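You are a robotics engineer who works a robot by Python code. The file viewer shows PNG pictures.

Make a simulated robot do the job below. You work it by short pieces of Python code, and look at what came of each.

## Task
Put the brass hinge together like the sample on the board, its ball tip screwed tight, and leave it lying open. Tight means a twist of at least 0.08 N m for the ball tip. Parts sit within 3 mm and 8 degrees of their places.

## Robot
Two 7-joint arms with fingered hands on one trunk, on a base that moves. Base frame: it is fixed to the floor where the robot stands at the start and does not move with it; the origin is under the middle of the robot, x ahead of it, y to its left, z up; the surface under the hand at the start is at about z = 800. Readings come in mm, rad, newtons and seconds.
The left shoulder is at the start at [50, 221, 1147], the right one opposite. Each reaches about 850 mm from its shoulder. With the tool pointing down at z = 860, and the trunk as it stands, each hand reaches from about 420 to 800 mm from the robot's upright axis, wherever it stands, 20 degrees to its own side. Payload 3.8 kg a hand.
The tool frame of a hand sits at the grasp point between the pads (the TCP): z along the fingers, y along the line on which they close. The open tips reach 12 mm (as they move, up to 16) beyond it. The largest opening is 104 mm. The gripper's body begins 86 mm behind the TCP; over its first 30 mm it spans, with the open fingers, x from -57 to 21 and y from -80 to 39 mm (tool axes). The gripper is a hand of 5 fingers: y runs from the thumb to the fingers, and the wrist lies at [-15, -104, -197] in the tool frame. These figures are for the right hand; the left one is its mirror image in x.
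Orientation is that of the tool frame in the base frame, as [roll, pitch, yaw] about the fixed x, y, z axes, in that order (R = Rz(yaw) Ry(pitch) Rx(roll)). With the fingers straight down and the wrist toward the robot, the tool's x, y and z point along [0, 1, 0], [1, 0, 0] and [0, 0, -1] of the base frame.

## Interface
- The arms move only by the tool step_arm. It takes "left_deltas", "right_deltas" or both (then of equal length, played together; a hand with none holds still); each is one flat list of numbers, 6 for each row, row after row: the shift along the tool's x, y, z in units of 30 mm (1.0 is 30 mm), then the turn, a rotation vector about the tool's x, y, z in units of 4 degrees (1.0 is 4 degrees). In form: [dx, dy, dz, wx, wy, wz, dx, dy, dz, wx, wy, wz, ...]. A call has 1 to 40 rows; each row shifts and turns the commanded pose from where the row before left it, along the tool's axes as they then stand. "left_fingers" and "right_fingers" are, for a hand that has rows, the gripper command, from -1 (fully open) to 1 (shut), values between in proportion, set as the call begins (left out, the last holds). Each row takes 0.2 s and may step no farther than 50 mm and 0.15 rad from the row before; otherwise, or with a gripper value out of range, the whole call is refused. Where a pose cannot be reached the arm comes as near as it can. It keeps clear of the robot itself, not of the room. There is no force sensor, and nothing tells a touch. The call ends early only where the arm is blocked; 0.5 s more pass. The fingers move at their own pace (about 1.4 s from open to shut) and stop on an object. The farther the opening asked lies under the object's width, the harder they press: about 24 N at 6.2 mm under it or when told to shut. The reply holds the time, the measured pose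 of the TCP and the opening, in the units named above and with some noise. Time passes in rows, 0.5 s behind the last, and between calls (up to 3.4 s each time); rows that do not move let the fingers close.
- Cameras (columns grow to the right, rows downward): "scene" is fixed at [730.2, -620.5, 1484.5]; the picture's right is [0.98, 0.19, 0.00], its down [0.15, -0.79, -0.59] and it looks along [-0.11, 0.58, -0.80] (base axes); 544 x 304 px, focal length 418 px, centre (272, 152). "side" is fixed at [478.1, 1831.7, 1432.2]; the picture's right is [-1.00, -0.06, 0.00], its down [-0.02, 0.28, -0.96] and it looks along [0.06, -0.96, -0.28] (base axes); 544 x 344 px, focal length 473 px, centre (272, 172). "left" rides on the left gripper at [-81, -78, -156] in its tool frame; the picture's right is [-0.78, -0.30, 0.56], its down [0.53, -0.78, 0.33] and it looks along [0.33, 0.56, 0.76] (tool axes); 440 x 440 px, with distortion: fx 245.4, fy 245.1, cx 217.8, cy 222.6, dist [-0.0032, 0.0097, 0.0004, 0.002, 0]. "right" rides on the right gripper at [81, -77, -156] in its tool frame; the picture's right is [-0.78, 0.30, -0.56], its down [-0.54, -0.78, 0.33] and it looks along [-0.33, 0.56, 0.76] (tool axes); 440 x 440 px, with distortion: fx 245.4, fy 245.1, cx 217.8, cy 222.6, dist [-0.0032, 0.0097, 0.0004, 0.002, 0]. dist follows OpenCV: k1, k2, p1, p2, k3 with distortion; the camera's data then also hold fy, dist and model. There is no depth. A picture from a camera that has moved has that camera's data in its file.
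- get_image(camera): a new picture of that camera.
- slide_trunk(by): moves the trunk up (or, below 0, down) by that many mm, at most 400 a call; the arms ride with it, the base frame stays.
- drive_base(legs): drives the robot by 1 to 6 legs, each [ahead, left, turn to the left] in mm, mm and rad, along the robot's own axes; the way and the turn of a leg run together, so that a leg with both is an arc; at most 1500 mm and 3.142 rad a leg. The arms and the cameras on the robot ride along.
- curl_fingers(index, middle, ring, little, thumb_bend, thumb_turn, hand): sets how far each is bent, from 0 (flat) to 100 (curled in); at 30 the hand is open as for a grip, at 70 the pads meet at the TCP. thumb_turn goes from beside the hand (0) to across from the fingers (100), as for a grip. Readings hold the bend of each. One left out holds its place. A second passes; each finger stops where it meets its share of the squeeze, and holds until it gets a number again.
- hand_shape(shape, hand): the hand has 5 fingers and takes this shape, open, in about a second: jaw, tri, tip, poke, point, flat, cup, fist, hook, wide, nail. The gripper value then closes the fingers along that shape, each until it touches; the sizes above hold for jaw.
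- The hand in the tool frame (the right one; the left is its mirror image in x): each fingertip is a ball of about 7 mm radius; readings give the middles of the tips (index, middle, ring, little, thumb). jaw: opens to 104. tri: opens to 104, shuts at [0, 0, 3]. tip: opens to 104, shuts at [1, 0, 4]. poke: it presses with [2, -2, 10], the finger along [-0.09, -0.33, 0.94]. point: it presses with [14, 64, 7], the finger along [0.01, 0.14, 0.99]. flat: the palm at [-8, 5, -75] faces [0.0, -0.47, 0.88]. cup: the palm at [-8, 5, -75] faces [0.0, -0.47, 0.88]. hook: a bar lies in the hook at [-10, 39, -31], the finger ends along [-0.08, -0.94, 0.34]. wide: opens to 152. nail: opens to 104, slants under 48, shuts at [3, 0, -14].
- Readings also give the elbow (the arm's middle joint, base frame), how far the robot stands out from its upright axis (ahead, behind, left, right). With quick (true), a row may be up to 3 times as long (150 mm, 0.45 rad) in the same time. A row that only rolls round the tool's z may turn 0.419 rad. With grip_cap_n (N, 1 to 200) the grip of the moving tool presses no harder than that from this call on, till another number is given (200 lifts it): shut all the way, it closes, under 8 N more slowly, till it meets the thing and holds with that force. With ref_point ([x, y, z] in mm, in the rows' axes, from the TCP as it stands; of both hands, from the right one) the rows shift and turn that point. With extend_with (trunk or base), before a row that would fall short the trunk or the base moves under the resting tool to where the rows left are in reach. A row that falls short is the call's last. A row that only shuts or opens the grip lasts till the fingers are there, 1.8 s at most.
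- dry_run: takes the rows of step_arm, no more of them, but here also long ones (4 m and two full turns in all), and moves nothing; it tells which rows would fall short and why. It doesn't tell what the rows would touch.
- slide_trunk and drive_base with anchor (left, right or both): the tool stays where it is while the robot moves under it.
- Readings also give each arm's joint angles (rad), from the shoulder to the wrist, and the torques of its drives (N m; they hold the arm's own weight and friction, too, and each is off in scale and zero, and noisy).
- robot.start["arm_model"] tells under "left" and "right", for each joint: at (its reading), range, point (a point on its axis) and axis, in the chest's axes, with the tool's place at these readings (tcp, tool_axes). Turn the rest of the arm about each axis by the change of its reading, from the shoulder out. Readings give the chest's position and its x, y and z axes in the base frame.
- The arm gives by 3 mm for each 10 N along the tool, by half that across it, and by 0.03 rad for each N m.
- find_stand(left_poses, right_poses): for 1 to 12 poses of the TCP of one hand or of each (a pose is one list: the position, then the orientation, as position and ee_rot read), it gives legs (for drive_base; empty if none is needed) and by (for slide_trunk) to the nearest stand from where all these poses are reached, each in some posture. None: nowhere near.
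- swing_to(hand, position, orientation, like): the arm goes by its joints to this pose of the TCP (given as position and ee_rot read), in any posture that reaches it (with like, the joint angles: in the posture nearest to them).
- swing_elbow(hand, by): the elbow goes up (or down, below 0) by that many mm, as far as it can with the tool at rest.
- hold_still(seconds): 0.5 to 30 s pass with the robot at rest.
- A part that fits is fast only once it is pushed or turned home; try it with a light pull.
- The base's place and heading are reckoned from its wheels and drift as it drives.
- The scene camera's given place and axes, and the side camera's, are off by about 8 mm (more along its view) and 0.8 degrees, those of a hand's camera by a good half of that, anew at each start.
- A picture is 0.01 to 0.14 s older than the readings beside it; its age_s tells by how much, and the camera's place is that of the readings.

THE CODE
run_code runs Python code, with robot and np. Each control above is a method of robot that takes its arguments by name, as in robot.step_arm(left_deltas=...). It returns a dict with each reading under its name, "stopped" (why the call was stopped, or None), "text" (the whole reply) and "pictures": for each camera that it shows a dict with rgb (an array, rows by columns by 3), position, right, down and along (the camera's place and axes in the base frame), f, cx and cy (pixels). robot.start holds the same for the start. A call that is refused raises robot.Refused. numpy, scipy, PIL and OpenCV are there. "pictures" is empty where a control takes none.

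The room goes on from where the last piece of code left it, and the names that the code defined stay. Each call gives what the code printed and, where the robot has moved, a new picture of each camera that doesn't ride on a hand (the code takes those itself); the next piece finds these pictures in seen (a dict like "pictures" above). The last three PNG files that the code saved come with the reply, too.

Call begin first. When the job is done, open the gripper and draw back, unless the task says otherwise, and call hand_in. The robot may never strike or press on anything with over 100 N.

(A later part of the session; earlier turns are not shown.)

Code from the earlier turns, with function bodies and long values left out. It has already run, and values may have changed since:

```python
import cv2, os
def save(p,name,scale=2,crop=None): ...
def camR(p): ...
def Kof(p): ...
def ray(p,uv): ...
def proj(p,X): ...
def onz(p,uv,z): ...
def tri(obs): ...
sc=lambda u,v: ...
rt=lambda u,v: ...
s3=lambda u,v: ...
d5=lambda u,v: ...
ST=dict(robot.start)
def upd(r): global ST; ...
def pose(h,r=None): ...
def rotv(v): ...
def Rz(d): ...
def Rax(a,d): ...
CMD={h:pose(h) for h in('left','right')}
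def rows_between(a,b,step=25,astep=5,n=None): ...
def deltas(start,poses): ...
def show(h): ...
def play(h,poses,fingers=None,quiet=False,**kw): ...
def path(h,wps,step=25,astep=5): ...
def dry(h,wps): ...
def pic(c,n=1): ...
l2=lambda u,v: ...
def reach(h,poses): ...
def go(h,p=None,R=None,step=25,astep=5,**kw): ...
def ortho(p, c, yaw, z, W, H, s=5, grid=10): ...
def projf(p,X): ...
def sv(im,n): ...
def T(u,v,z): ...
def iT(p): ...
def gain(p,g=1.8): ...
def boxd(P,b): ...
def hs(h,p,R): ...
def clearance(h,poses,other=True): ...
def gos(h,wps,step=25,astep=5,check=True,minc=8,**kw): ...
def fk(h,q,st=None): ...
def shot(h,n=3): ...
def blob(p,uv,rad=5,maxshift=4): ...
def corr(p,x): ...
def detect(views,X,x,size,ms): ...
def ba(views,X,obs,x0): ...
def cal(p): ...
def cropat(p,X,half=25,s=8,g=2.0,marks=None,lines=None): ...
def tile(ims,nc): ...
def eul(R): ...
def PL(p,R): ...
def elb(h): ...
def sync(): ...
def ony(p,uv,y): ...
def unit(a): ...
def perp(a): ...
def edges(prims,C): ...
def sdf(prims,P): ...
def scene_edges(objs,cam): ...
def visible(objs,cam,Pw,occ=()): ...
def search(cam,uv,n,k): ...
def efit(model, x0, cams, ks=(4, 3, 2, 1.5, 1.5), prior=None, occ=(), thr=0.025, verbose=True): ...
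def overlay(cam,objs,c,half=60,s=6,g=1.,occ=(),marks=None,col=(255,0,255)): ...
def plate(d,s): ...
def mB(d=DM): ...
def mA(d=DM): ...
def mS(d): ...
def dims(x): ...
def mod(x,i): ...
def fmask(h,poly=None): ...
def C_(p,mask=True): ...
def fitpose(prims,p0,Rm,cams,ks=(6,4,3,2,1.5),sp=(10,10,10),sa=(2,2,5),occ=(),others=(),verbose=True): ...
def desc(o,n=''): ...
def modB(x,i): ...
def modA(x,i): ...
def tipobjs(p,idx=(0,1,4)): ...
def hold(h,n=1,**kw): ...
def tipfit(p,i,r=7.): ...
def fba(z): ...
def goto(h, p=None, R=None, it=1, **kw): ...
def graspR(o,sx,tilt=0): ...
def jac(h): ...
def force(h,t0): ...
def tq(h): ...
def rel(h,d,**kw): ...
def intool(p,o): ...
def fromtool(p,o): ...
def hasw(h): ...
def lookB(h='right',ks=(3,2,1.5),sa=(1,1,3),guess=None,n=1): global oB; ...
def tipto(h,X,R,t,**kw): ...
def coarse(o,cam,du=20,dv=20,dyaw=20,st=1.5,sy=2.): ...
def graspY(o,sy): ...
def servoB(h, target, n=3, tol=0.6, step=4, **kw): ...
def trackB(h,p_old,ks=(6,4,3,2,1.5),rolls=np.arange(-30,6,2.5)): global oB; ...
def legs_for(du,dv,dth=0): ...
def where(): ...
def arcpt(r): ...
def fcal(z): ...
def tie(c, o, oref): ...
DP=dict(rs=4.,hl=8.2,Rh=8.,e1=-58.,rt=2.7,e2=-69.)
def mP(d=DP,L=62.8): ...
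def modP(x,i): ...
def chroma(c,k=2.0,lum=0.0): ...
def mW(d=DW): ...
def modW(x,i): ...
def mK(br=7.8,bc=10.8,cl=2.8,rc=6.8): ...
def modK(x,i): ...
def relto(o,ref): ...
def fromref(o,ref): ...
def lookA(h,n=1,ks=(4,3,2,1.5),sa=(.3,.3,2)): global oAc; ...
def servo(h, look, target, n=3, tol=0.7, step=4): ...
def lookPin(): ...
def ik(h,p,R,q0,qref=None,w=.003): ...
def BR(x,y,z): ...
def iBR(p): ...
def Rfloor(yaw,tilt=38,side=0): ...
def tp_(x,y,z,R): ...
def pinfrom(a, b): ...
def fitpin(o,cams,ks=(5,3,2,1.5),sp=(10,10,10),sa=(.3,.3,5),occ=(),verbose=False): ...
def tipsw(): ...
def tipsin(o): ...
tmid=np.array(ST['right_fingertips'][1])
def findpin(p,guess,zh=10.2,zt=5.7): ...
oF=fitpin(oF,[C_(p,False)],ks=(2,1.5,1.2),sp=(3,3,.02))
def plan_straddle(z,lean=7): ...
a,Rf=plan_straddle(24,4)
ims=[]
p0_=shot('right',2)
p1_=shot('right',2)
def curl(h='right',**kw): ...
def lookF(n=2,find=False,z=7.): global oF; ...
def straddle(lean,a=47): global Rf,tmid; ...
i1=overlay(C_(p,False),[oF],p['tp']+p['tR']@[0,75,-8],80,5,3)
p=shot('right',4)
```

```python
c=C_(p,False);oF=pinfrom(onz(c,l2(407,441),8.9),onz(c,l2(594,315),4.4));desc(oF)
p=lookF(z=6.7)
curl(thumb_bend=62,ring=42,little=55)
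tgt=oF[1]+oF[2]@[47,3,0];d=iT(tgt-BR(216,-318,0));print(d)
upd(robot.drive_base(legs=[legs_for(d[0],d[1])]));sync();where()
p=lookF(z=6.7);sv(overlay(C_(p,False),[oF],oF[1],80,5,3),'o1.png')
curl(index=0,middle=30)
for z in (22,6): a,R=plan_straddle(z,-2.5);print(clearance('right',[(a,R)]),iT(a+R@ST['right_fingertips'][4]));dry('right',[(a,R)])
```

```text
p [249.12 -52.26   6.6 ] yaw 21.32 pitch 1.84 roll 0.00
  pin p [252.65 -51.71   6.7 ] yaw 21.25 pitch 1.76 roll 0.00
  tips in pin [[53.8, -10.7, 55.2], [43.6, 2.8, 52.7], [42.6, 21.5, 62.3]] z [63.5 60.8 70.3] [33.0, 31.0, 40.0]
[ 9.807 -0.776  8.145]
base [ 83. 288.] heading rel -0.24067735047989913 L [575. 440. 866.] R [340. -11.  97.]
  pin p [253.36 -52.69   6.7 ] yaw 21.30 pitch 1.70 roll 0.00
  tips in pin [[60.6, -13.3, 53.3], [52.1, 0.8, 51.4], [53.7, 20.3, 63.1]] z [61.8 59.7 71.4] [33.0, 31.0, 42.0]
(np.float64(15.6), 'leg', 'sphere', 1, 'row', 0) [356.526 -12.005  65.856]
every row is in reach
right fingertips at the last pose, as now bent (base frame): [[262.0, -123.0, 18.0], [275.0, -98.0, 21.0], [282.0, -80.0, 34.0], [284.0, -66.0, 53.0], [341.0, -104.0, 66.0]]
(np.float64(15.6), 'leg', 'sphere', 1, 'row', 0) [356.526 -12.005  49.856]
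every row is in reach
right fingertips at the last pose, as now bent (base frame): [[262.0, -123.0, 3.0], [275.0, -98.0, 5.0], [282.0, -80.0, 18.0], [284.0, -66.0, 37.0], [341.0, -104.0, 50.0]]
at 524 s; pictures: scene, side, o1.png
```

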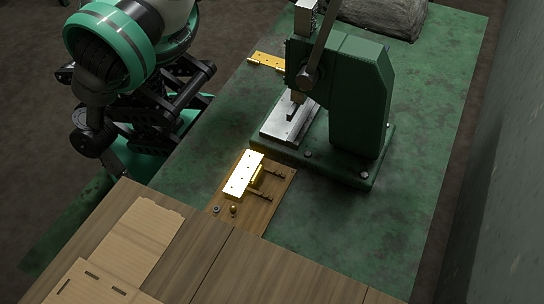

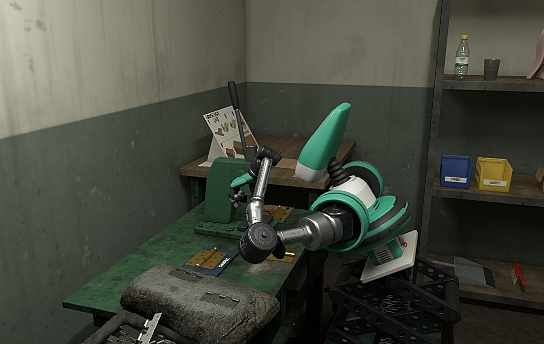

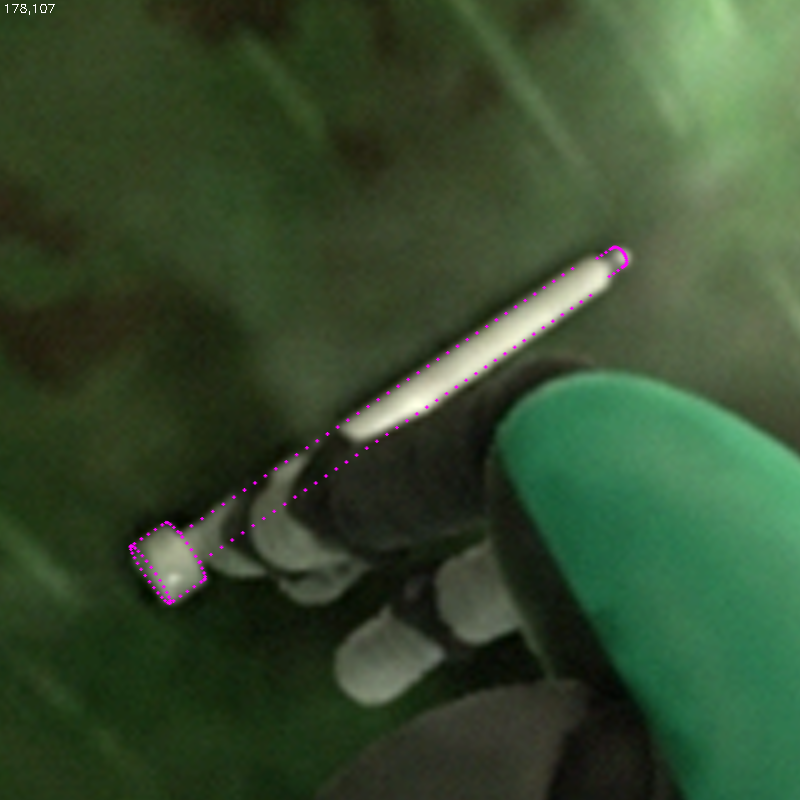

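```python
tmid=np.array([-11,58.5,3.8])
t,Rf=plan_straddle(26,-2.5);go('right',t,Rf,step=5,astep=3,minc=5);p=lookF(z=6.7)
for i in range(2):
    e=np.array([46,13.,0])-tipsin(oF)[1];e[2]=0
    if abs(e[1])<1: break
    assert np.abs(e).max()<8
    go('right',CMD['right'][0]+oF[2]@e*[1,1,0],None,check=False,quiet=True);p=lookF(z=6.7)
rel('right',[0,0,10.5-tipsw()[1,2]],step=3);p=lookF(z=6.7)
vw=lambda p,o=[]:overlay(C_(p,False),o,p['tp']+p['tR']@[0,62,0],45,6,3)
ims=[vw(p,[oF])]
curl(index=18);p=lookF(z=6.7);ims.append(vw(p))
rel('right',[0,0,-1.5],quiet=True);curl(index=25);p=lookF(z=6.7);ims.append(vw(p))
rel('right',[0,0,-2.5],quiet=True);curl(index=29);p=lookF(z=6.7);ims.append(vw(p));print(ST['right_fingertips'][:2])
sv(tile(ims,2),'m.png')
```

```text
Traceback (most recent call last):
  File "code71", line 3, in <module>
    t,Rf=plan_straddle(26,-2.5);go('right',t,Rf,step=5,astep=3,minc=5);p=lookF(z=6.7)
                                ~~^^^^^^^^^^^^^^^^^^^^^^^^^^^^^^^^^^^^
  File "code9", line 13, in go
    def go(h,p=None,R=None,step=25,astep=5,**kw): return gos(h,[(p,R)],step,astep,**kw)
                                                         ~~~^^^^^^^^^^^^^^^^^^^^^^^^^^^
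  File "code13", line 30, in gos
    if c[0]<minc: raise Exception('clearance %s'%(c,))
                  ^^^^^^^^^^^^^^^^^^^^^^^^^^^^^^^^^^^^
Exception: clearance (np.float64(-3.3), 'leg', 'sphere', 1, 'row', 0)
at 524 s; pictures: none, as the robot has not moved
```

```python
go('right',t,Rf,step=5,astep=3,minc=-4);p=lookF(z=6.7)
for i in range(2):
    e=np.array([46,13.,0])-tipsin(oF)[1];e[2]=0
    if abs(e[1])<1: break
    assert np.abs(e).max()<8
    go('right',CMD['right'][0]+oF[2]@e*[1,1,0],None,check=False,quiet=True);p=lookF(z=6.7)
rel('right',[0,0,10.5-tipsw()[1,2]],step=3);p=lookF(z=6.7)
vw=lambda p,o=[]:overlay(C_(p,False),o,p['tp']+p['tR']@[0,62,0],45,6,3)
ims=[vw(p,[oF])]
curl(index=18);p=lookF(z=6.7);ims.append(vw(p))
rel('right',[0,0,-1.5],quiet=True);curl(index=25);p=lookF(z=6.7);ims.append(vw(p))
rel('right',[0,0,-2.5],quiet=True);curl(index=29);p=lookF(z=6.7);ims.append(vw(p));print(ST['right_fingertips'][:2])
sv(tile(ims,2),'m.png')
```

```text
right pos [ 324.1 -101.5   62.9] err [ 0.445 -0.632  0.748] aerr [0.062 0.087 0.111] w 98.9 q [ 0.258  0.161 -0.012  0.771  0.339 -0.565  2.424] t 526.2
  pin p [252.87 -51.91   6.7 ] yaw 21.72 pitch 1.74 roll -0.01
  tips in pin [[5.8, -14.5, 20.4], [47.9, 12.1, 18.2], [56.7, 29.2, 30.5]] z [27.3 26.4 38.9] [0.0, 30.0, 42.0]
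right pos [ 323.2 -100.2   46.4] err [-0.455  0.668  0.124] aerr [0.062 0.087 0.111] w 106.4 q [ 0.367  0.15  -0.019  0.565  0.387 -0.471  2.353] t 528.4
  pin p [252.1  -50.94   6.7 ] yaw 21.14 pitch 1.76 roll 0.01
  tips in pin [[-1.5, -15.8, 5.8], [47.0, 12.4, 1.8], [55.6, 29.7, 14.1]] z [12.5 10.  22.5] [0.0, 30.0, 42.0]
  pin p [251.64 -50.07   6.7 ] yaw 22.03 pitch 1.75 roll -0.02
  tips in pin [[30.7, -10.5, 0.9], [48.5, 10.3, 2.2], [57.4, 27.4, 14.5]] z [ 8.6 10.4 22.9] [18.0, 30.0, 42.0]
  pin p [250.83 -49.5    6.7 ] yaw 22.48 pitch 1.76 roll -0.04
  tips in pin [[39.8, -11.1, -0.2], [48.1, 8.4, 0.1], [57.7, 25.4, 12.8]] z [ 7.8  8.2 21.3] [24.0, 30.0, 42.0]
  pin p [251.6  -48.28   6.7 ] yaw 20.95 pitch 1.76 roll 0.01
  tips in pin [[38.3, -10.8, 0.3], [42.6, 8.7, 0.6], [50.7, 26.4, 13.1]] z [ 8.1  8.7 21.3] [27.0, 31.0, 42.0]
[[8.3, 63.1, 0.7], [-10.7, 58.2, 4.6]]
at 536 s; pictures: scene, side, m.png
```

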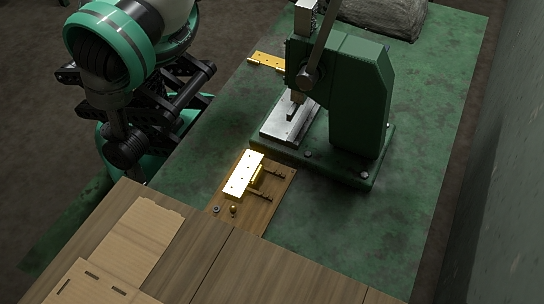

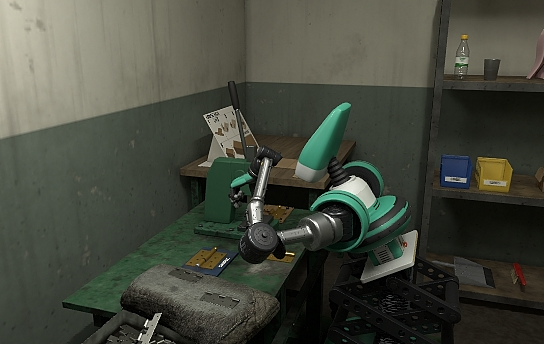

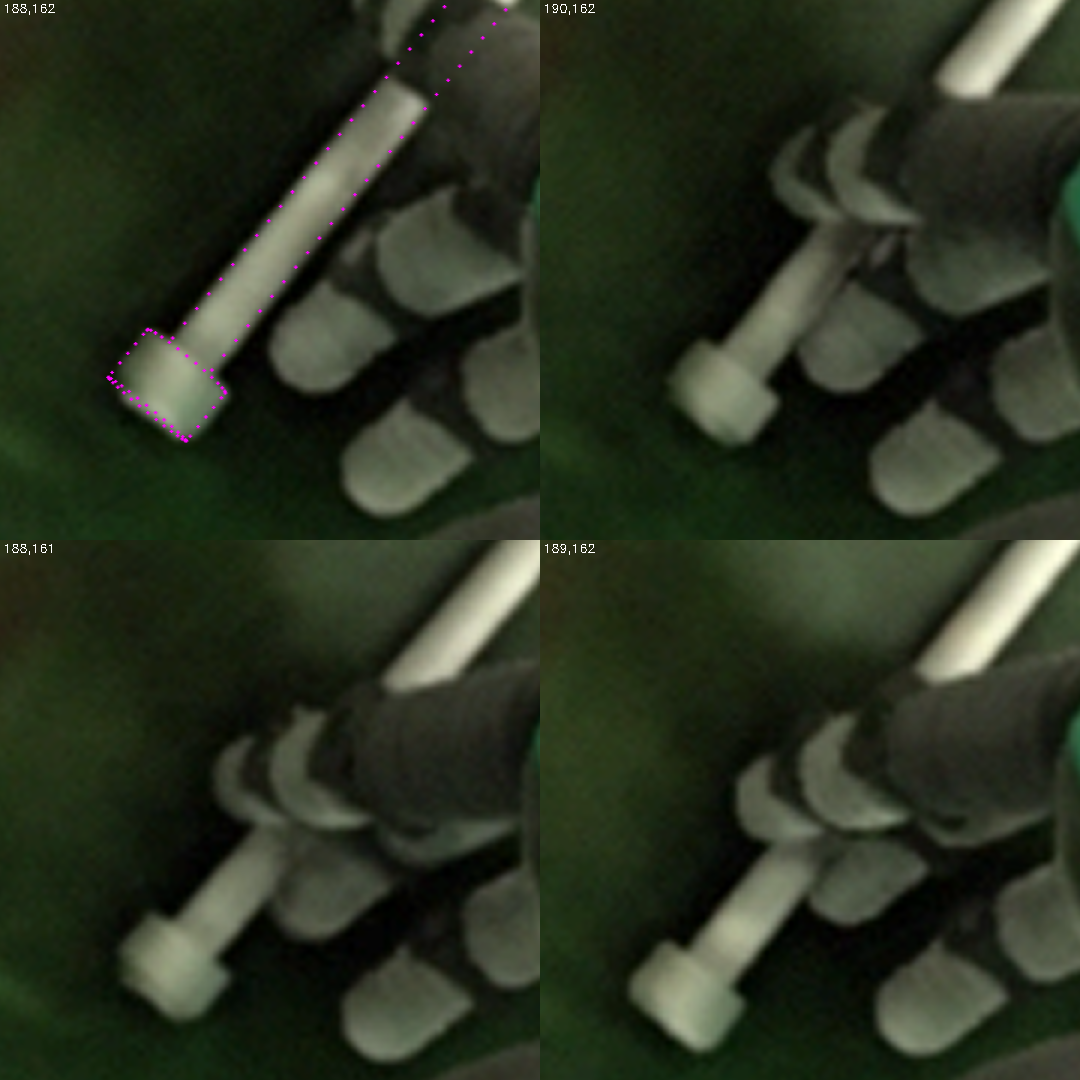

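```python
rel('right',[0,0,-3],step=1);curl(index=32);p=lookF(z=6.7);print(ST['right_fingertips'][:2],tq('right'));ims=[vw(p)]
rel('right',[0,0,7],step=1.5);p=lookF(z=6.7);print(ST['right_fingertips'][:2]);ims.append(vw(p))
rel('right',[0,0,6],step=1.5);p=lookF(z=6.7);print(ST['right_fingertips'][:2]);ims.append(vw(p))
sv(tile(ims,3),'m.png')
```

```text
right pos [ 314.3 -102.4   40.1] err [-9.355 -1.532  0.824] aerr [-0.56   3.465 -0.652] w 63.1 q [ 0.452  0.143 -0.03   0.415  0.333 -0.456  2.402] t 537.4
  pin p [248.54 -47.87   6.7 ] yaw 18.37 pitch 1.73 roll 0.09
  tips in pin [[40.9, -8.3, -0.7], [39.8, 9.3, -0.0], [49.0, 26.4, 11.0]] z [ 7.2  7.9 19.2] [29.0, 31.0, 42.0]
[[5.7, 59.8, 2.2], [-11.9, 58.8, 3.1]] [ 5.38  0.65  0.28  2.84 -0.03  2.18 -0.19]
right pos [ 324.2 -100.8   46.3] err [0.545 0.068 0.024] aerr [ 0.073  0.031 -0.007] w 61.3 q [ 0.37   0.15  -0.016  0.56   0.384 -0.471  2.351] t 541.4
  pin p [245.98 -49.83   6.7 ] yaw 20.18 pitch 1.75 roll 0.04
  tips in pin [[55.3, -6.7, 3.2], [50.9, 8.8, 1.4], [60.9, 27.0, 14.0]] z [11.5  9.6 22.6] [33.0, 30.0, 42.0]
[[5.1, 56.8, 2.6], [-10.7, 60.3, 3.4]]
right pos [ 323.5 -102.5   52.8] err [-0.155 -1.632  0.524] aerr [0.073 0.031 0.165] w 60.7 q [ 0.326  0.154 -0.012  0.644  0.361 -0.51   2.381] t 543.4
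  pin p [247.82 -49.69   6.7 ] yaw 20.72 pitch 1.75 roll 0.02
  tips in pin [[54.0, -8.6, 9.9], [49.7, 7.1, 8.0], [59.2, 25.4, 20.3]] z [18.2 16.3 28.8] [33.0, 30.0, 42.0]
[[5.5, 56.0, 2.6], [-10.5, 59.6, 3.4]]
at 544 s; pictures: scene, side, m.png
```

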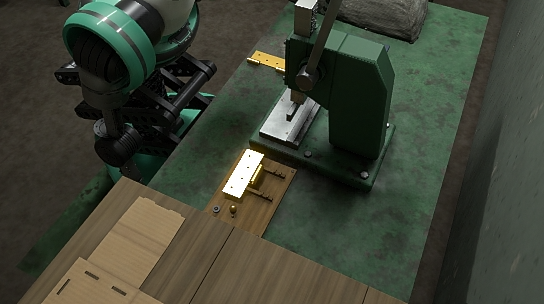

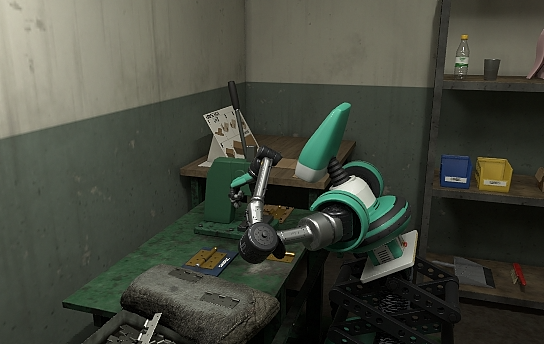

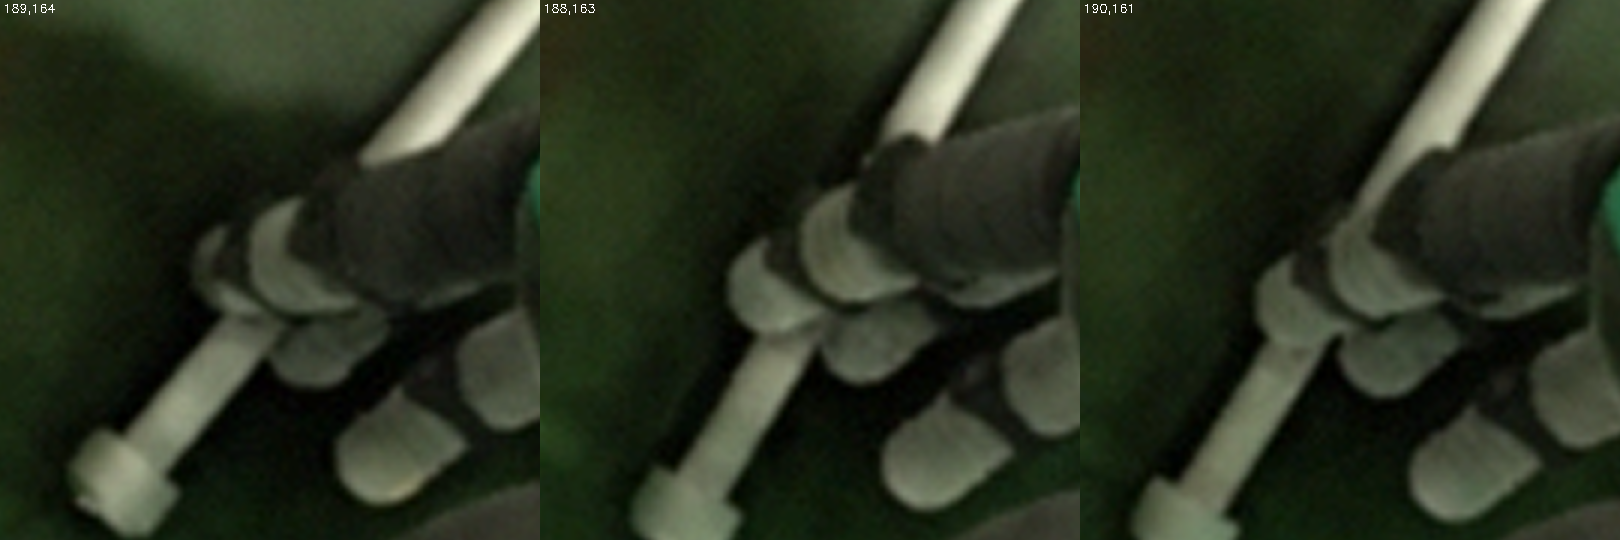

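```python
rel('right',[0,0,3],quiet=True)
go('right',CMD['right'][0]-Rf[:,0]*[1,1,0]*22,None,check=False,step=4)
p=shot('right',8);c=C_(p,False);oF=fitpin(oF,[c],ks=(4,3,2,1.5),sp=(4,3,.02));desc(oF)
sv(tile([overlay(c,[oF],oF[1]+oF[2][:,0]*a,20,14,3,marks=[oF[1]+oF[2][:,0]*b for b in (62.8,72.5,-62.8,-68.5)]) for a in (65,-63)],2),'m.png')
sv(overlay(c,tipobjs(p,(0,1,2)),p['tp']+p['tR']@[0,62,0],40,10,3.5),'o1.png')
print(ST['right_fingertips'],tipsw()[:3,2])
```

```text
right pos [322.1 -82.6  56.8] err [ 2.939 -3.246  1.524] aerr [ 0.402 -0.13   1.186] w 60.7 q [ 0.269  0.131 -0.012  0.73   0.312 -0.527  2.414] t 545.9
 p [249.32 -52.02   6.7 ] yaw 21.78 pitch 1.75 roll -0.01
[[5.5, 56.0, 2.6], [-10.5, 59.6, 3.4], [-28.2, 43.8, 0.1], [-40.8, 28.8, -13.2], [5.7, -18.6, 2.4]] [22.057 20.158 32.891]
at 546 s; pictures: scene, side, m.png, o1.png
```

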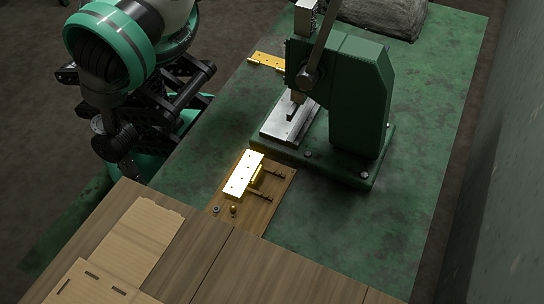

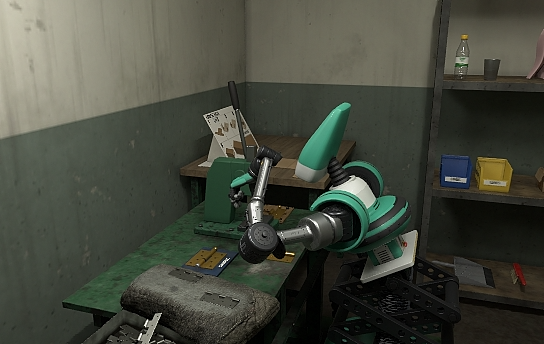

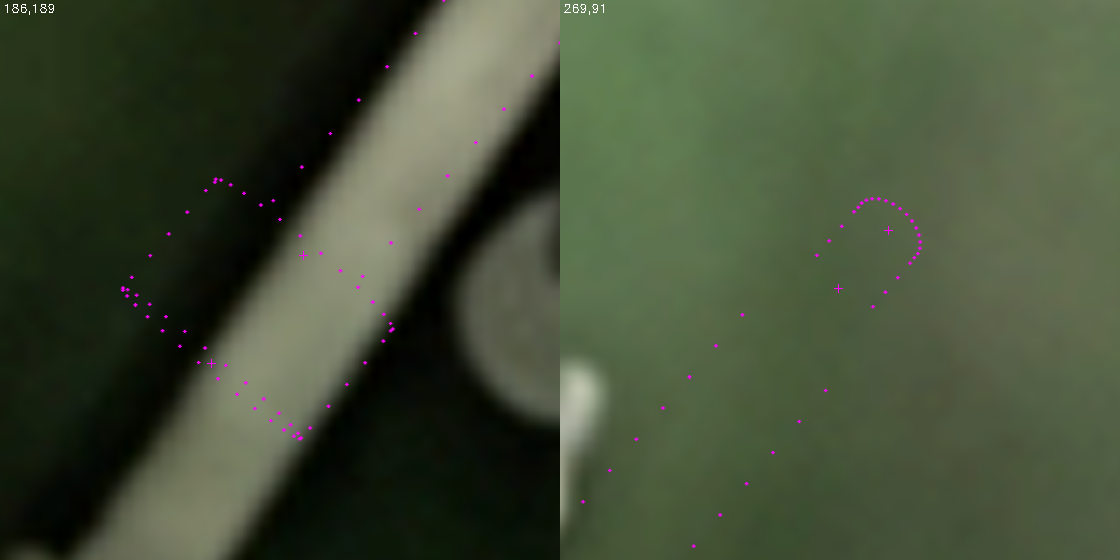

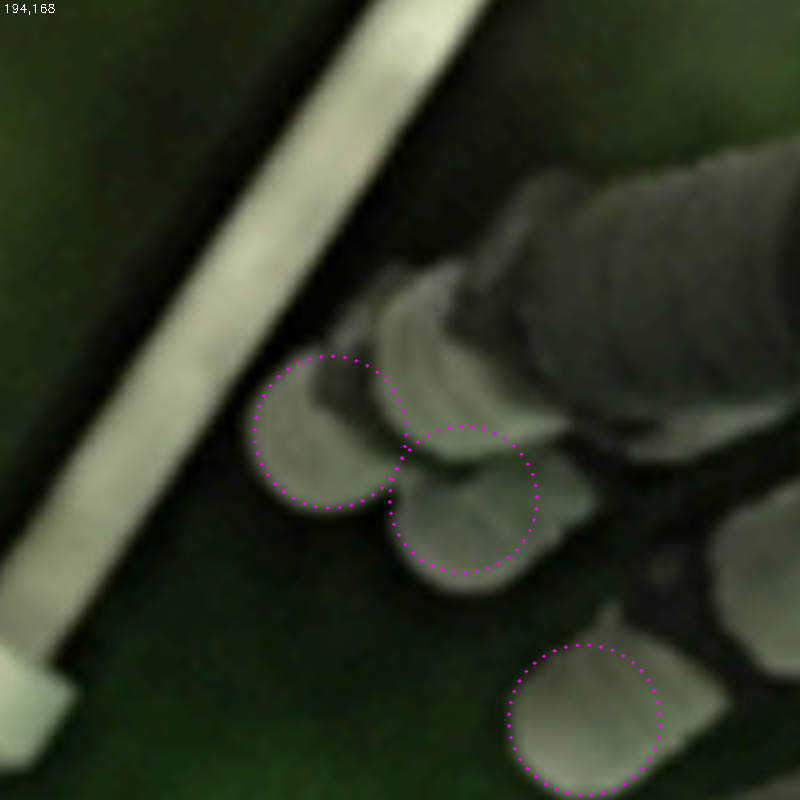

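```python
def pinsearch(o,c,da=40,dl=10,dy=6):
    g=cv2.GaussianBlur(c['rgb'].astype(np.float32)[...,[0,2]].mean(2),(0,0),.7)
    def smp(Q):
        uv=projf(c,Q.reshape(-1,3)).astype(np.float32);return np.concatenate([cv2.remap(g,uv[i:i+30000,0][None],uv[i:i+30000,1][None],cv2.INTER_LINEAR)[0] for i in range(0,len(uv),30000)]).reshape(Q.shape[:-1])
    ins=[[a,b,0] for a in np.arange(-60,62,6.) for b in(-2,2)]+[[a,b,0] for a in(64.5,67,70) for b in(-6,-5,5,6)]*3+[[-66,0,0],[-64,0,0]]*3
    outs=[[a,b*3.2,0] for a in np.arange(-60,62,6.) for b in(-2,2)]+[[a,b,0] for a in(76,77) for b in(-3,0,3)]*3+[[a,b,0] for a in(57,59.5) for b in(-6.8,6.8)]*4+[[-72,0,0],[-74,0,0]]*4
    ins,outs=np.array(ins,float),np.array(outs,float);best=(-1e9,)
    sh=np.array([[a,b,0] for a in np.arange(-da,da+.1,1.5) for b in np.arange(-dl,dl+.1,1.)])@(o[2]*[[1],[1],[0]]).T
    for yw in np.arange(-dy,dy+.1,1.):
        R=Rz(yw)@o[2];s=np.sqrt(smp(o[1]+sh[:,None]+ins@R.T)).mean(1)-np.sqrt(smp(o[1]+sh[:,None]+outs@R.T)).mean(1);j=s.argmax()
        if s[j]>best[0]: best=(s[j],o[1]+sh[j],R)
    print('  pin score',round(float(best[0]),2));return (o[0],best[1],best[2])
oF=pinsearch(oF,c);desc(oF);oF=fitpin(oF,[c],ks=(2,1.5),sp=(4,3,.02));desc(oF)
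mP2=[('cyl',-58,62.8,3.98,'s',40),('cyl',62.8,70.5,7.9,'s0',6),('cyl',-68.5,-62.8,2.7,'s0',4)]
o2=fitpin((mP2,oF[1],oF[2]),[c],ks=(2,1.5,1.2),sp=(6,6,6),sa=(.1,.1,3),verbose=True);desc(o2)
sv(tile([overlay(c,[o],oF[1]+oF[2][:,0]*a,16,14,3) for o in (oF,o2) for a in (65,-63)],2),'m.png')
```

```text
pin score 3.85
 p [275.21 -42.75   6.7 ] yaw 27.78 pitch 1.75 roll -0.01
 p [274.71 -43.47   6.7 ] yaw 28.91 pitch 1.75 roll -0.05
fit n 132 med 0.37 inl 0.7 x [ 0.069 -0.439  2.6    0.    -0.002  0.181] sd [0.153 0.143 0.408 0.05  0.05  0.101]
 p [274.78 -43.91   9.3 ] yaw 29.09 pitch 1.75 roll -0.05
at 546 s; pictures: m.png
```

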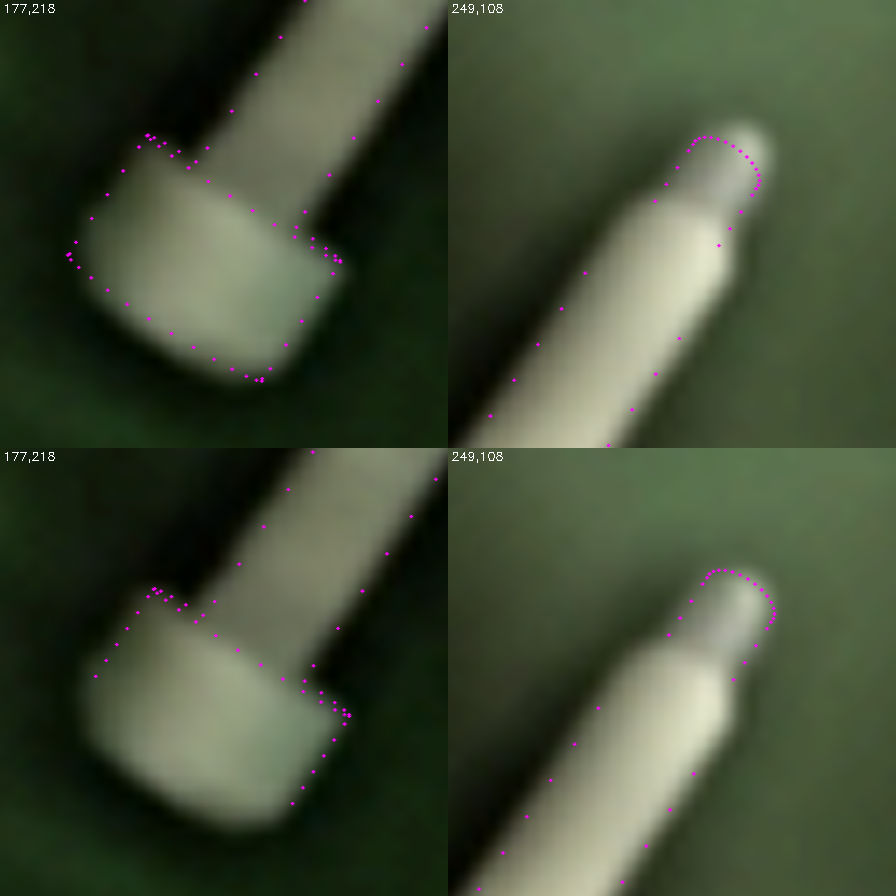

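```python
DP['e2']=-69.8;oF=(mP(),oF[1]*[1,1,0]+[0,0,7.0],oF[2])
rel('right',[0,0,30],quiet=True)
curl(index=0,middle=27,ring=0,little=40,thumb_bend=45);print(ST['right_fingertips'])
def pinyaw(): return np.degrees(np.arctan2(*iT(oF[2][:,0])[[1,0]]))
tmid=np.array([-11,64.5,2.9])
def plan_weave(z,tilt=41,a=28,off=14.5,lean=0):
    R=Rfloor(pinyaw()+90-360,tilt);R=Rax(unit(R[:,1]*[1,1,0]),lean)@R
    t=oF[1]+oF[2]@[a,-off,0];t[2]=z;return t-R@tmid,R
a_,R_=plan_weave(8)
print(((a_+np.array(ST['right_fingertips'])@R_.T-oF[1])@oF[2]).round(1).tolist(),iBR(a_+R_@tmid),clearance('right',[(a_,R_)]))
cur=CMD['right'];mid=cur[0]+cur[1]@tmid
wps=[]
for k in (1,2,3):
    R=Rfloor(-153+(pinyaw()-270+153)*k/3,38);wps.append((mid-R@tmid,R))
wps+=[plan_weave(45),plan_weave(7)]
print(clearance('right',path('right',wps)));dry('right',wps)
```

```text
[[10.9, 86.7, -13.8], [-11.3, 64.3, 4.0], [-32.7, 98.1, -24.9], [-41.5, 47.0, -13.8], [2.7, -42.2, 2.9]]
[[6.1, 13.2, -1.1], [28.3, -15.4, -0.6], [49.7, 29.1, -1.6], [59.2, -16.8, 23.3], [16.4, -95.1, 70.5]] [ 224.201 -329.699    8.   ] (np.float64(40.2), 'leg', 'sphere', 0, 'row', 0)
(np.float64(34.8), 'leg', 'sphere', 1, 'row', 0)
right hand would fall short: row 2, 3, 4, 5 (row 2: the arm would meet the robot's body; short by 16.0 mm and 0.314 rad; another posture of the arm reaches the last pose; with extend_with the robot looks for a place from which the rows are in reach)
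right fingertips at the last pose, as now bent (base frame): [[257.0, -98.0, 5.0], [285.0, -121.0, 7.0], [295.0, -73.0, 6.0], [314.0, -115.0, 32.0], [291.0, -201.0, 77.0]]
at 549 s; pictures: scene, side
```

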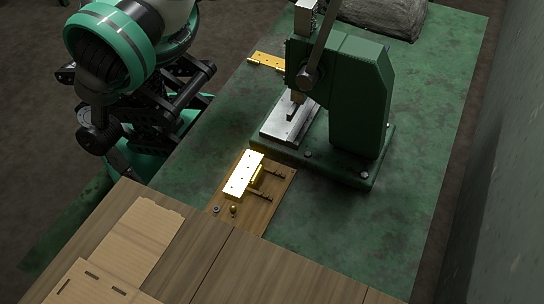

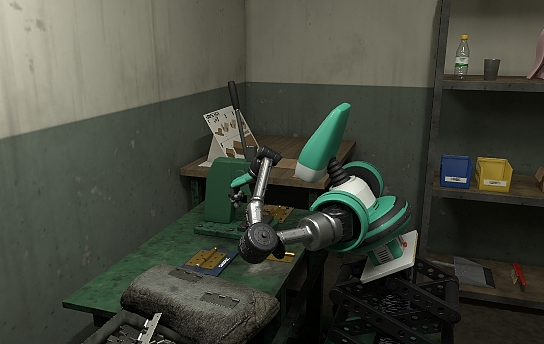

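```python
b_here=np.array(ST['robot x, y, heading'])
upd(robot.drive_base(legs=[legs_for(-170,30)]));sync()
go('right',*tp_(270,-390,130,Rfloor(-150,38)),step=15)
wps=[tp_(270,-390,130,Rfloor(y,38)) for y in (-100,-50,0,50,100,pinyaw()+90)]
dry('right',wps)
gos('right',wps,step=20,astep=6);print(iBR(ST['right_elbow']))
Rw=Rfloor(pinyaw()+90,41)
dry('right',[(BR(224,-330,z)-Rw@tmid,Rw) for z in (90,50,20,10,4)])
```

```text
right pos [ 198.4 -108.8  169.1] err [-0.724  0.543  0.326] aerr [-0.12   0.005 -0.058] w 137.5 q [ 0.002  0.339  0.079  1.375  0.449 -0.869  2.428] t 554.9
every row is in reach
right fingertips at the last pose, as now bent (base frame): [[131.0, -76.0, 129.0], [163.0, -113.0, 126.0], [173.0, -65.0, 127.0], [194.0, -107.0, 151.0], [170.0, -205.0, 200.0]]
right pos [ 164.  -161.   167.8] err [-0.366  0.658 -0.974] aerr [-0.201  0.01  -0.295] w 137.5 q [ 0.637  1.014 -1.326  1.326  0.709 -0.459 -1.299] t 565.7
[ 178.356 -457.145  692.1  ]
every row is in reach
right fingertips at the last pose, as now bent (base frame): [[95.0, -13.0, 4.0], [128.0, -49.0, 3.0], [138.0, -1.0, 2.0], [158.0, -43.0, 28.0], [133.0, -138.0, 82.0]]
at 566 s; pictures: scene, side
```

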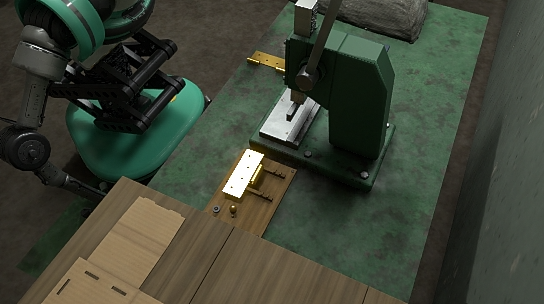

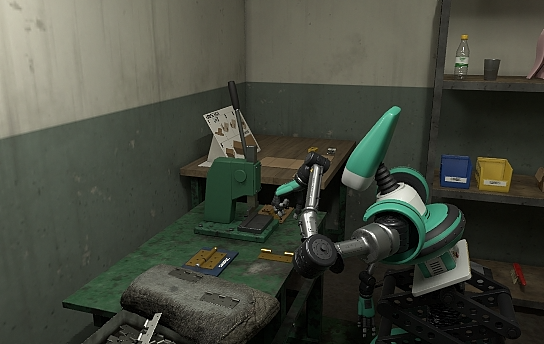

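```python
go('right',BR(224,-330,55)-Rw@tmid,Rw,step=12);elb('right')
tgt=oF[1]+oF[2]@[28,-14.5,0];d=iT(tgt-BR(224,-330,0));print(d)
upd(robot.drive_base(legs=[legs_for(d[0],d[1])]));sync();where();elb('right')
p=shot('right',4);c=C_(p,False);oF=pinsearch(oF,c,15,12,6);oF=fitpin(oF,[c],ks=(2,1.5),sp=(4,3,.02));desc(oF)
sv(overlay(c,[oF],oF[1],100,4,3),'o1.png')
```

```text
right pos [127.9 -96.5  98.5] err [-0.216 -0.003 -1.004] aerr [-0.014  0.056 -0.237] w 137.5 q [ 0.508  0.716 -1.269  1.045  0.3   -0.415 -1.018] t 567.8
right shoulder [ 64.  93. 869.] elbow [ 65. -78. 630.] wrist [136.  -9. 315.] arm clearance (190.9, 'bar')
[170.472 -28.853   7.865]
base [ 73. 286.] heading rel -0.18338157096681584 L [570. 444. 866.] R [314. -87. 100.]
right shoulder [230.  64. 869.] elbow [ 231. -106.  630.] wrist [302. -37. 316.] arm clearance (28.8, 'bar')
  pin score 2.35
 p [272.84 -44.09   7.  ] yaw 28.54 pitch 1.74 roll -0.07
at 571 s; pictures: scene, side, o1.png
```

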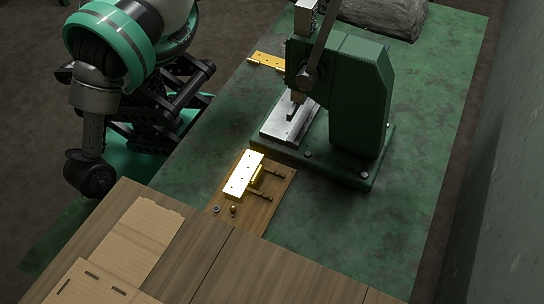

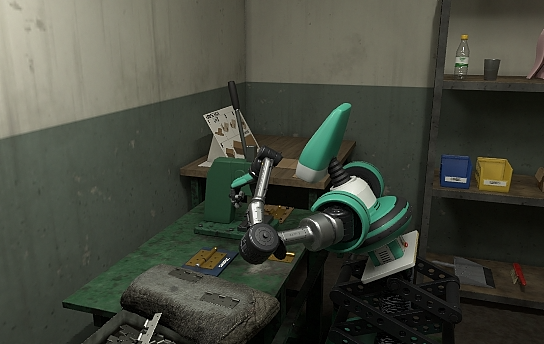

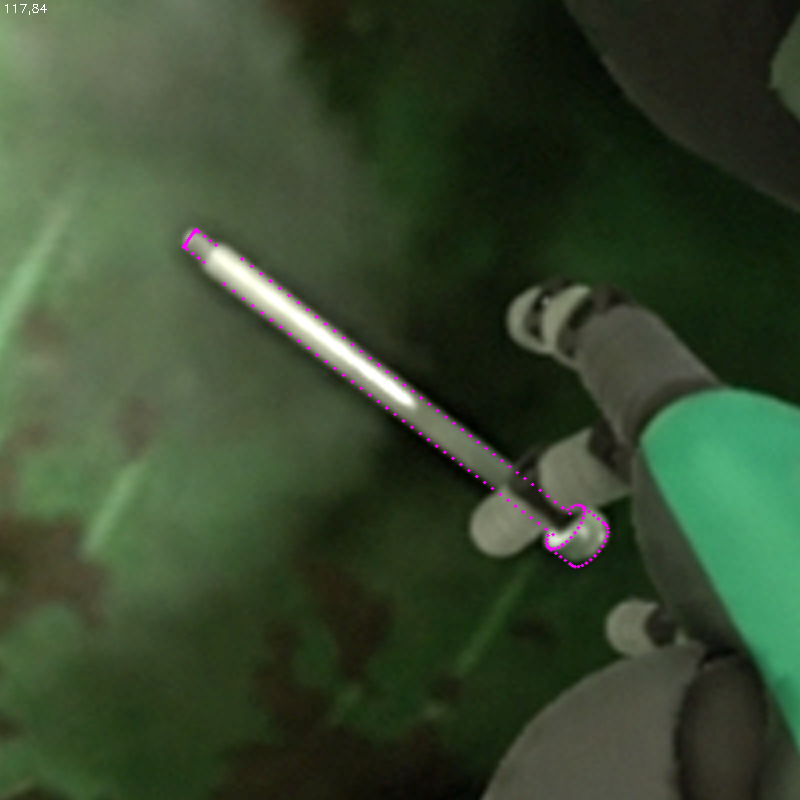

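```python
curl(index=0,ring=0);print(ST['right_bend'],ST['right_fingertips'][:3])
tmid=np.array(ST['right_fingertips'][1])
def plan_weave(z,tilt=41,a=28,off=15.5,lean=0):
    R=Rfloor(pinyaw()+90,tilt);R=Rax(unit(R[:,1]*[1,1,0]),lean)@R
    t=oF[1]+oF[2]@[a,-off,0];t[2]=z;return t-R@tmid,R
go('right',*plan_weave(24),step=5,minc=5);p=lookF()
e=np.array([28,-15.5,0])-tipsin(oF)[1];e[2]=0;assert np.abs(e).max()<8
go('right',CMD['right'][0]+oF[2]@e*[1,1,0]+[0,0,8.5-tipsw()[:3,2].min()],None,step=3,check=False);p=lookF()
vw=lambda p,o=[]:overlay(C_(p,False),o,p['tp']+p['tR']@[-5,72,-5],45,6,3)
ims=[vw(p,[oF])]
curl(index=10,ring=10);p=lookF();ims.append(vw(p))
sv(tile(ims,2),'m.png')
```

```text
[0.0, 27.0, 0.0, 40.0, 33.0, 100.0] [[11.6, 96.4, -24.7], [-11.3, 64.3, 4.0], [-32.7, 98.1, -24.9]]
right pos [ 282.9 -171.1   69.7] err [ 0.171 -2.103  0.497] aerr [-0.014  0.056  0.134] w 137.5 q [ 0.576  0.572 -1.339  0.764  0.421 -0.288 -1.114] t 573.2
  pin p [272.37 -44.01   7.  ] yaw 28.78 pitch 1.77 roll -0.07
  tips in pin [[5.5, 25.1, 17.7], [28.3, -18.0, 16.3], [49.8, 26.4, 15.3]] z [24.8 24.2 23.8] [0.0, 27.0, 0.0]
right pos [ 279.8 -167.3   52.5] err [-2.042 -0.659 -1.404] aerr [ 0.167  0.04  -0.037] w 137.5 q [ 0.616  0.464 -1.417  0.565  0.552 -0.199 -1.192] t 575.4
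  pin p [271.48 -43.84   7.  ] yaw 29.02 pitch 1.77 roll -0.08
  tips in pin [[3.5, 29.1, 1.8], [25.8, -10.6, -0.5], [47.8, 30.3, -0.5]] z [8.8 7.3 7.9] [0.0, 25.0, 0.0]
  pin p [272.22 -43.9    7.  ] yaw 29.92 pitch 1.78 roll -0.11
  tips in pin [[4.8, 12.9, -0.4], [25.2, -12.2, 1.0], [46.1, 14.2, -2.0]] z [6.8 8.9 6.4] [10.0, 27.0, 9.0]
at 578 s; pictures: scene, side, m.png
```

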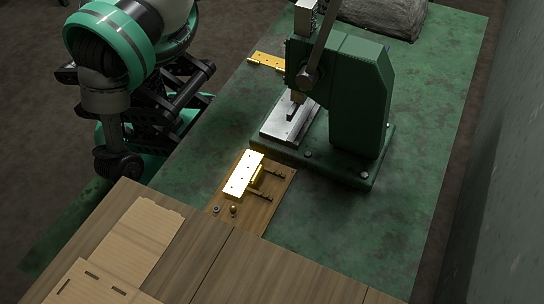

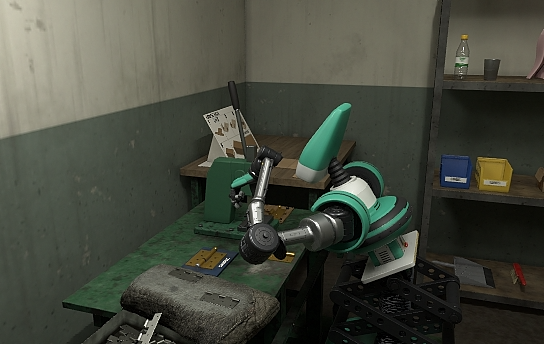

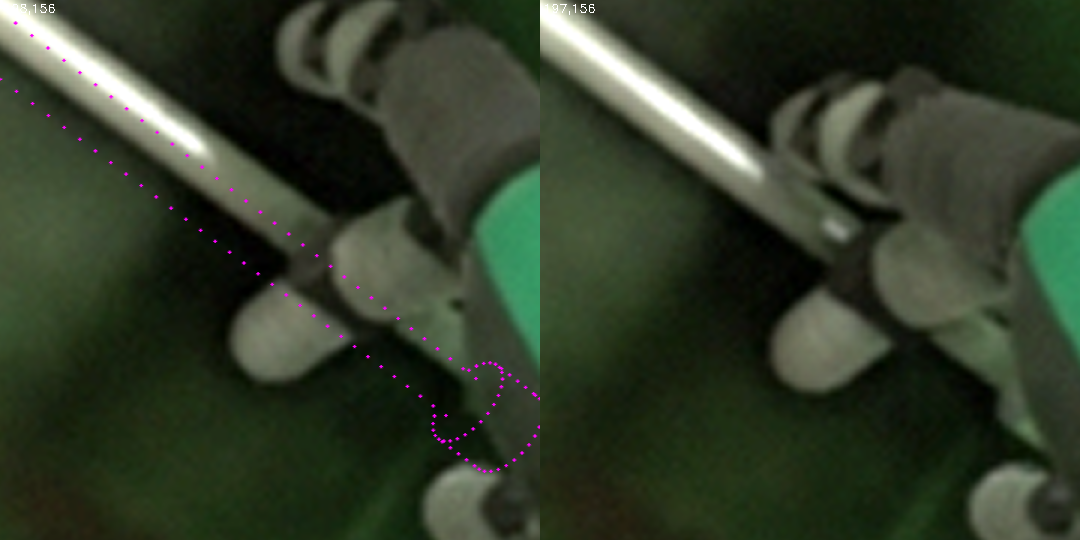

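```python
def lookF(n=2,z=7.,search=(6,8,4)):
    global oF
    p=shot('right',n);c=C_(p,False);oF=(oF[0],oF[1]*[1,1,0]+[0,0,z],oF[2])
    if search: oF=pinsearch(oF,c,*search)
    oF=fitpin(oF,[c],ks=(2,1.5),sp=(2,2,.02));desc(oF,'  pin');print('  tips in pin',tipsin(oF)[:3].tolist(),'z',tipsw()[:3,2].round(1),ST['right_bend'][:3]);return p
vw=lambda p,o=[]:overlay(C_(p,False),o,p['tp']+p['tR']@[15,72,-5],65,4,3)
p=lookF();ims=[vw(p,[oF])]
curl(index=16,ring=16);p=lookF();ims.append(vw(p,[oF]))
upd(robot.curl_fingers(index=23,ring=23,hand='right'));p=lookF();ims.append(vw(p,[oF]));print(ST['right_fingertips'][:3])
rel('right',[0,0,12],step=4);p=shot('right',2);ims.append(vw(p));print(ST['right_bend'],ST['right_fingertips'][:3])
sv(tile(ims,2),'m.png')
```

```text
pin score 2.15
  pin p [270.21 -39.96   7.  ] yaw 29.93 pitch 1.79 roll -0.11
  tips in pin [[6.3, 8.8, 0.3], [27.0, -17.3, 2.3], [47.3, 10.0, -2.3]] z [ 7.5 10.1  6.1] [10.0, 27.0, 10.0]
  pin score 2.38
  pin p [272.87 -46.76   7.  ] yaw 26.82 pitch 1.81 roll -0.11
  tips in pin [[7.2, 14.8, 4.0], [28.8, -10.2, 5.6], [47.0, 10.2, 2.6]] z [11.2 13.5 11. ] [13.0, 29.0, 18.0]
  pin score 2.08
  pin p [276.25 -50.64   7.  ] yaw 28.43 pitch 1.84 roll -0.09
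  tips in pin [[9.8, 8.2, 5.4], [25.5, -9.1, 7.2], [43.3, 5.1, 5.2]] z [12.7 15.  13.6] [20.0, 31.0, 24.0]
[[5.9, 71.9, -4.5], [-9.5, 57.1, 5.0], [-27.5, 68.9, -2.8]]
right pos [ 279.9 -168.5   63.7] err [-1.942 -1.859 -2.204] aerr [ 0.318 -0.1    0.135] w 94.1 q [ 0.579  0.548 -1.347  0.723  0.435 -0.267 -1.124] t 584.2
[23.0, 28.0, 27.0, 40.0, 56.0, 97.0] [[6.7, 67.8, -1.5], [-8.2, 63.2, 1.6], [-27.4, 64.4, -0.6]]
at 585 s; pictures: scene, side, m.png
```

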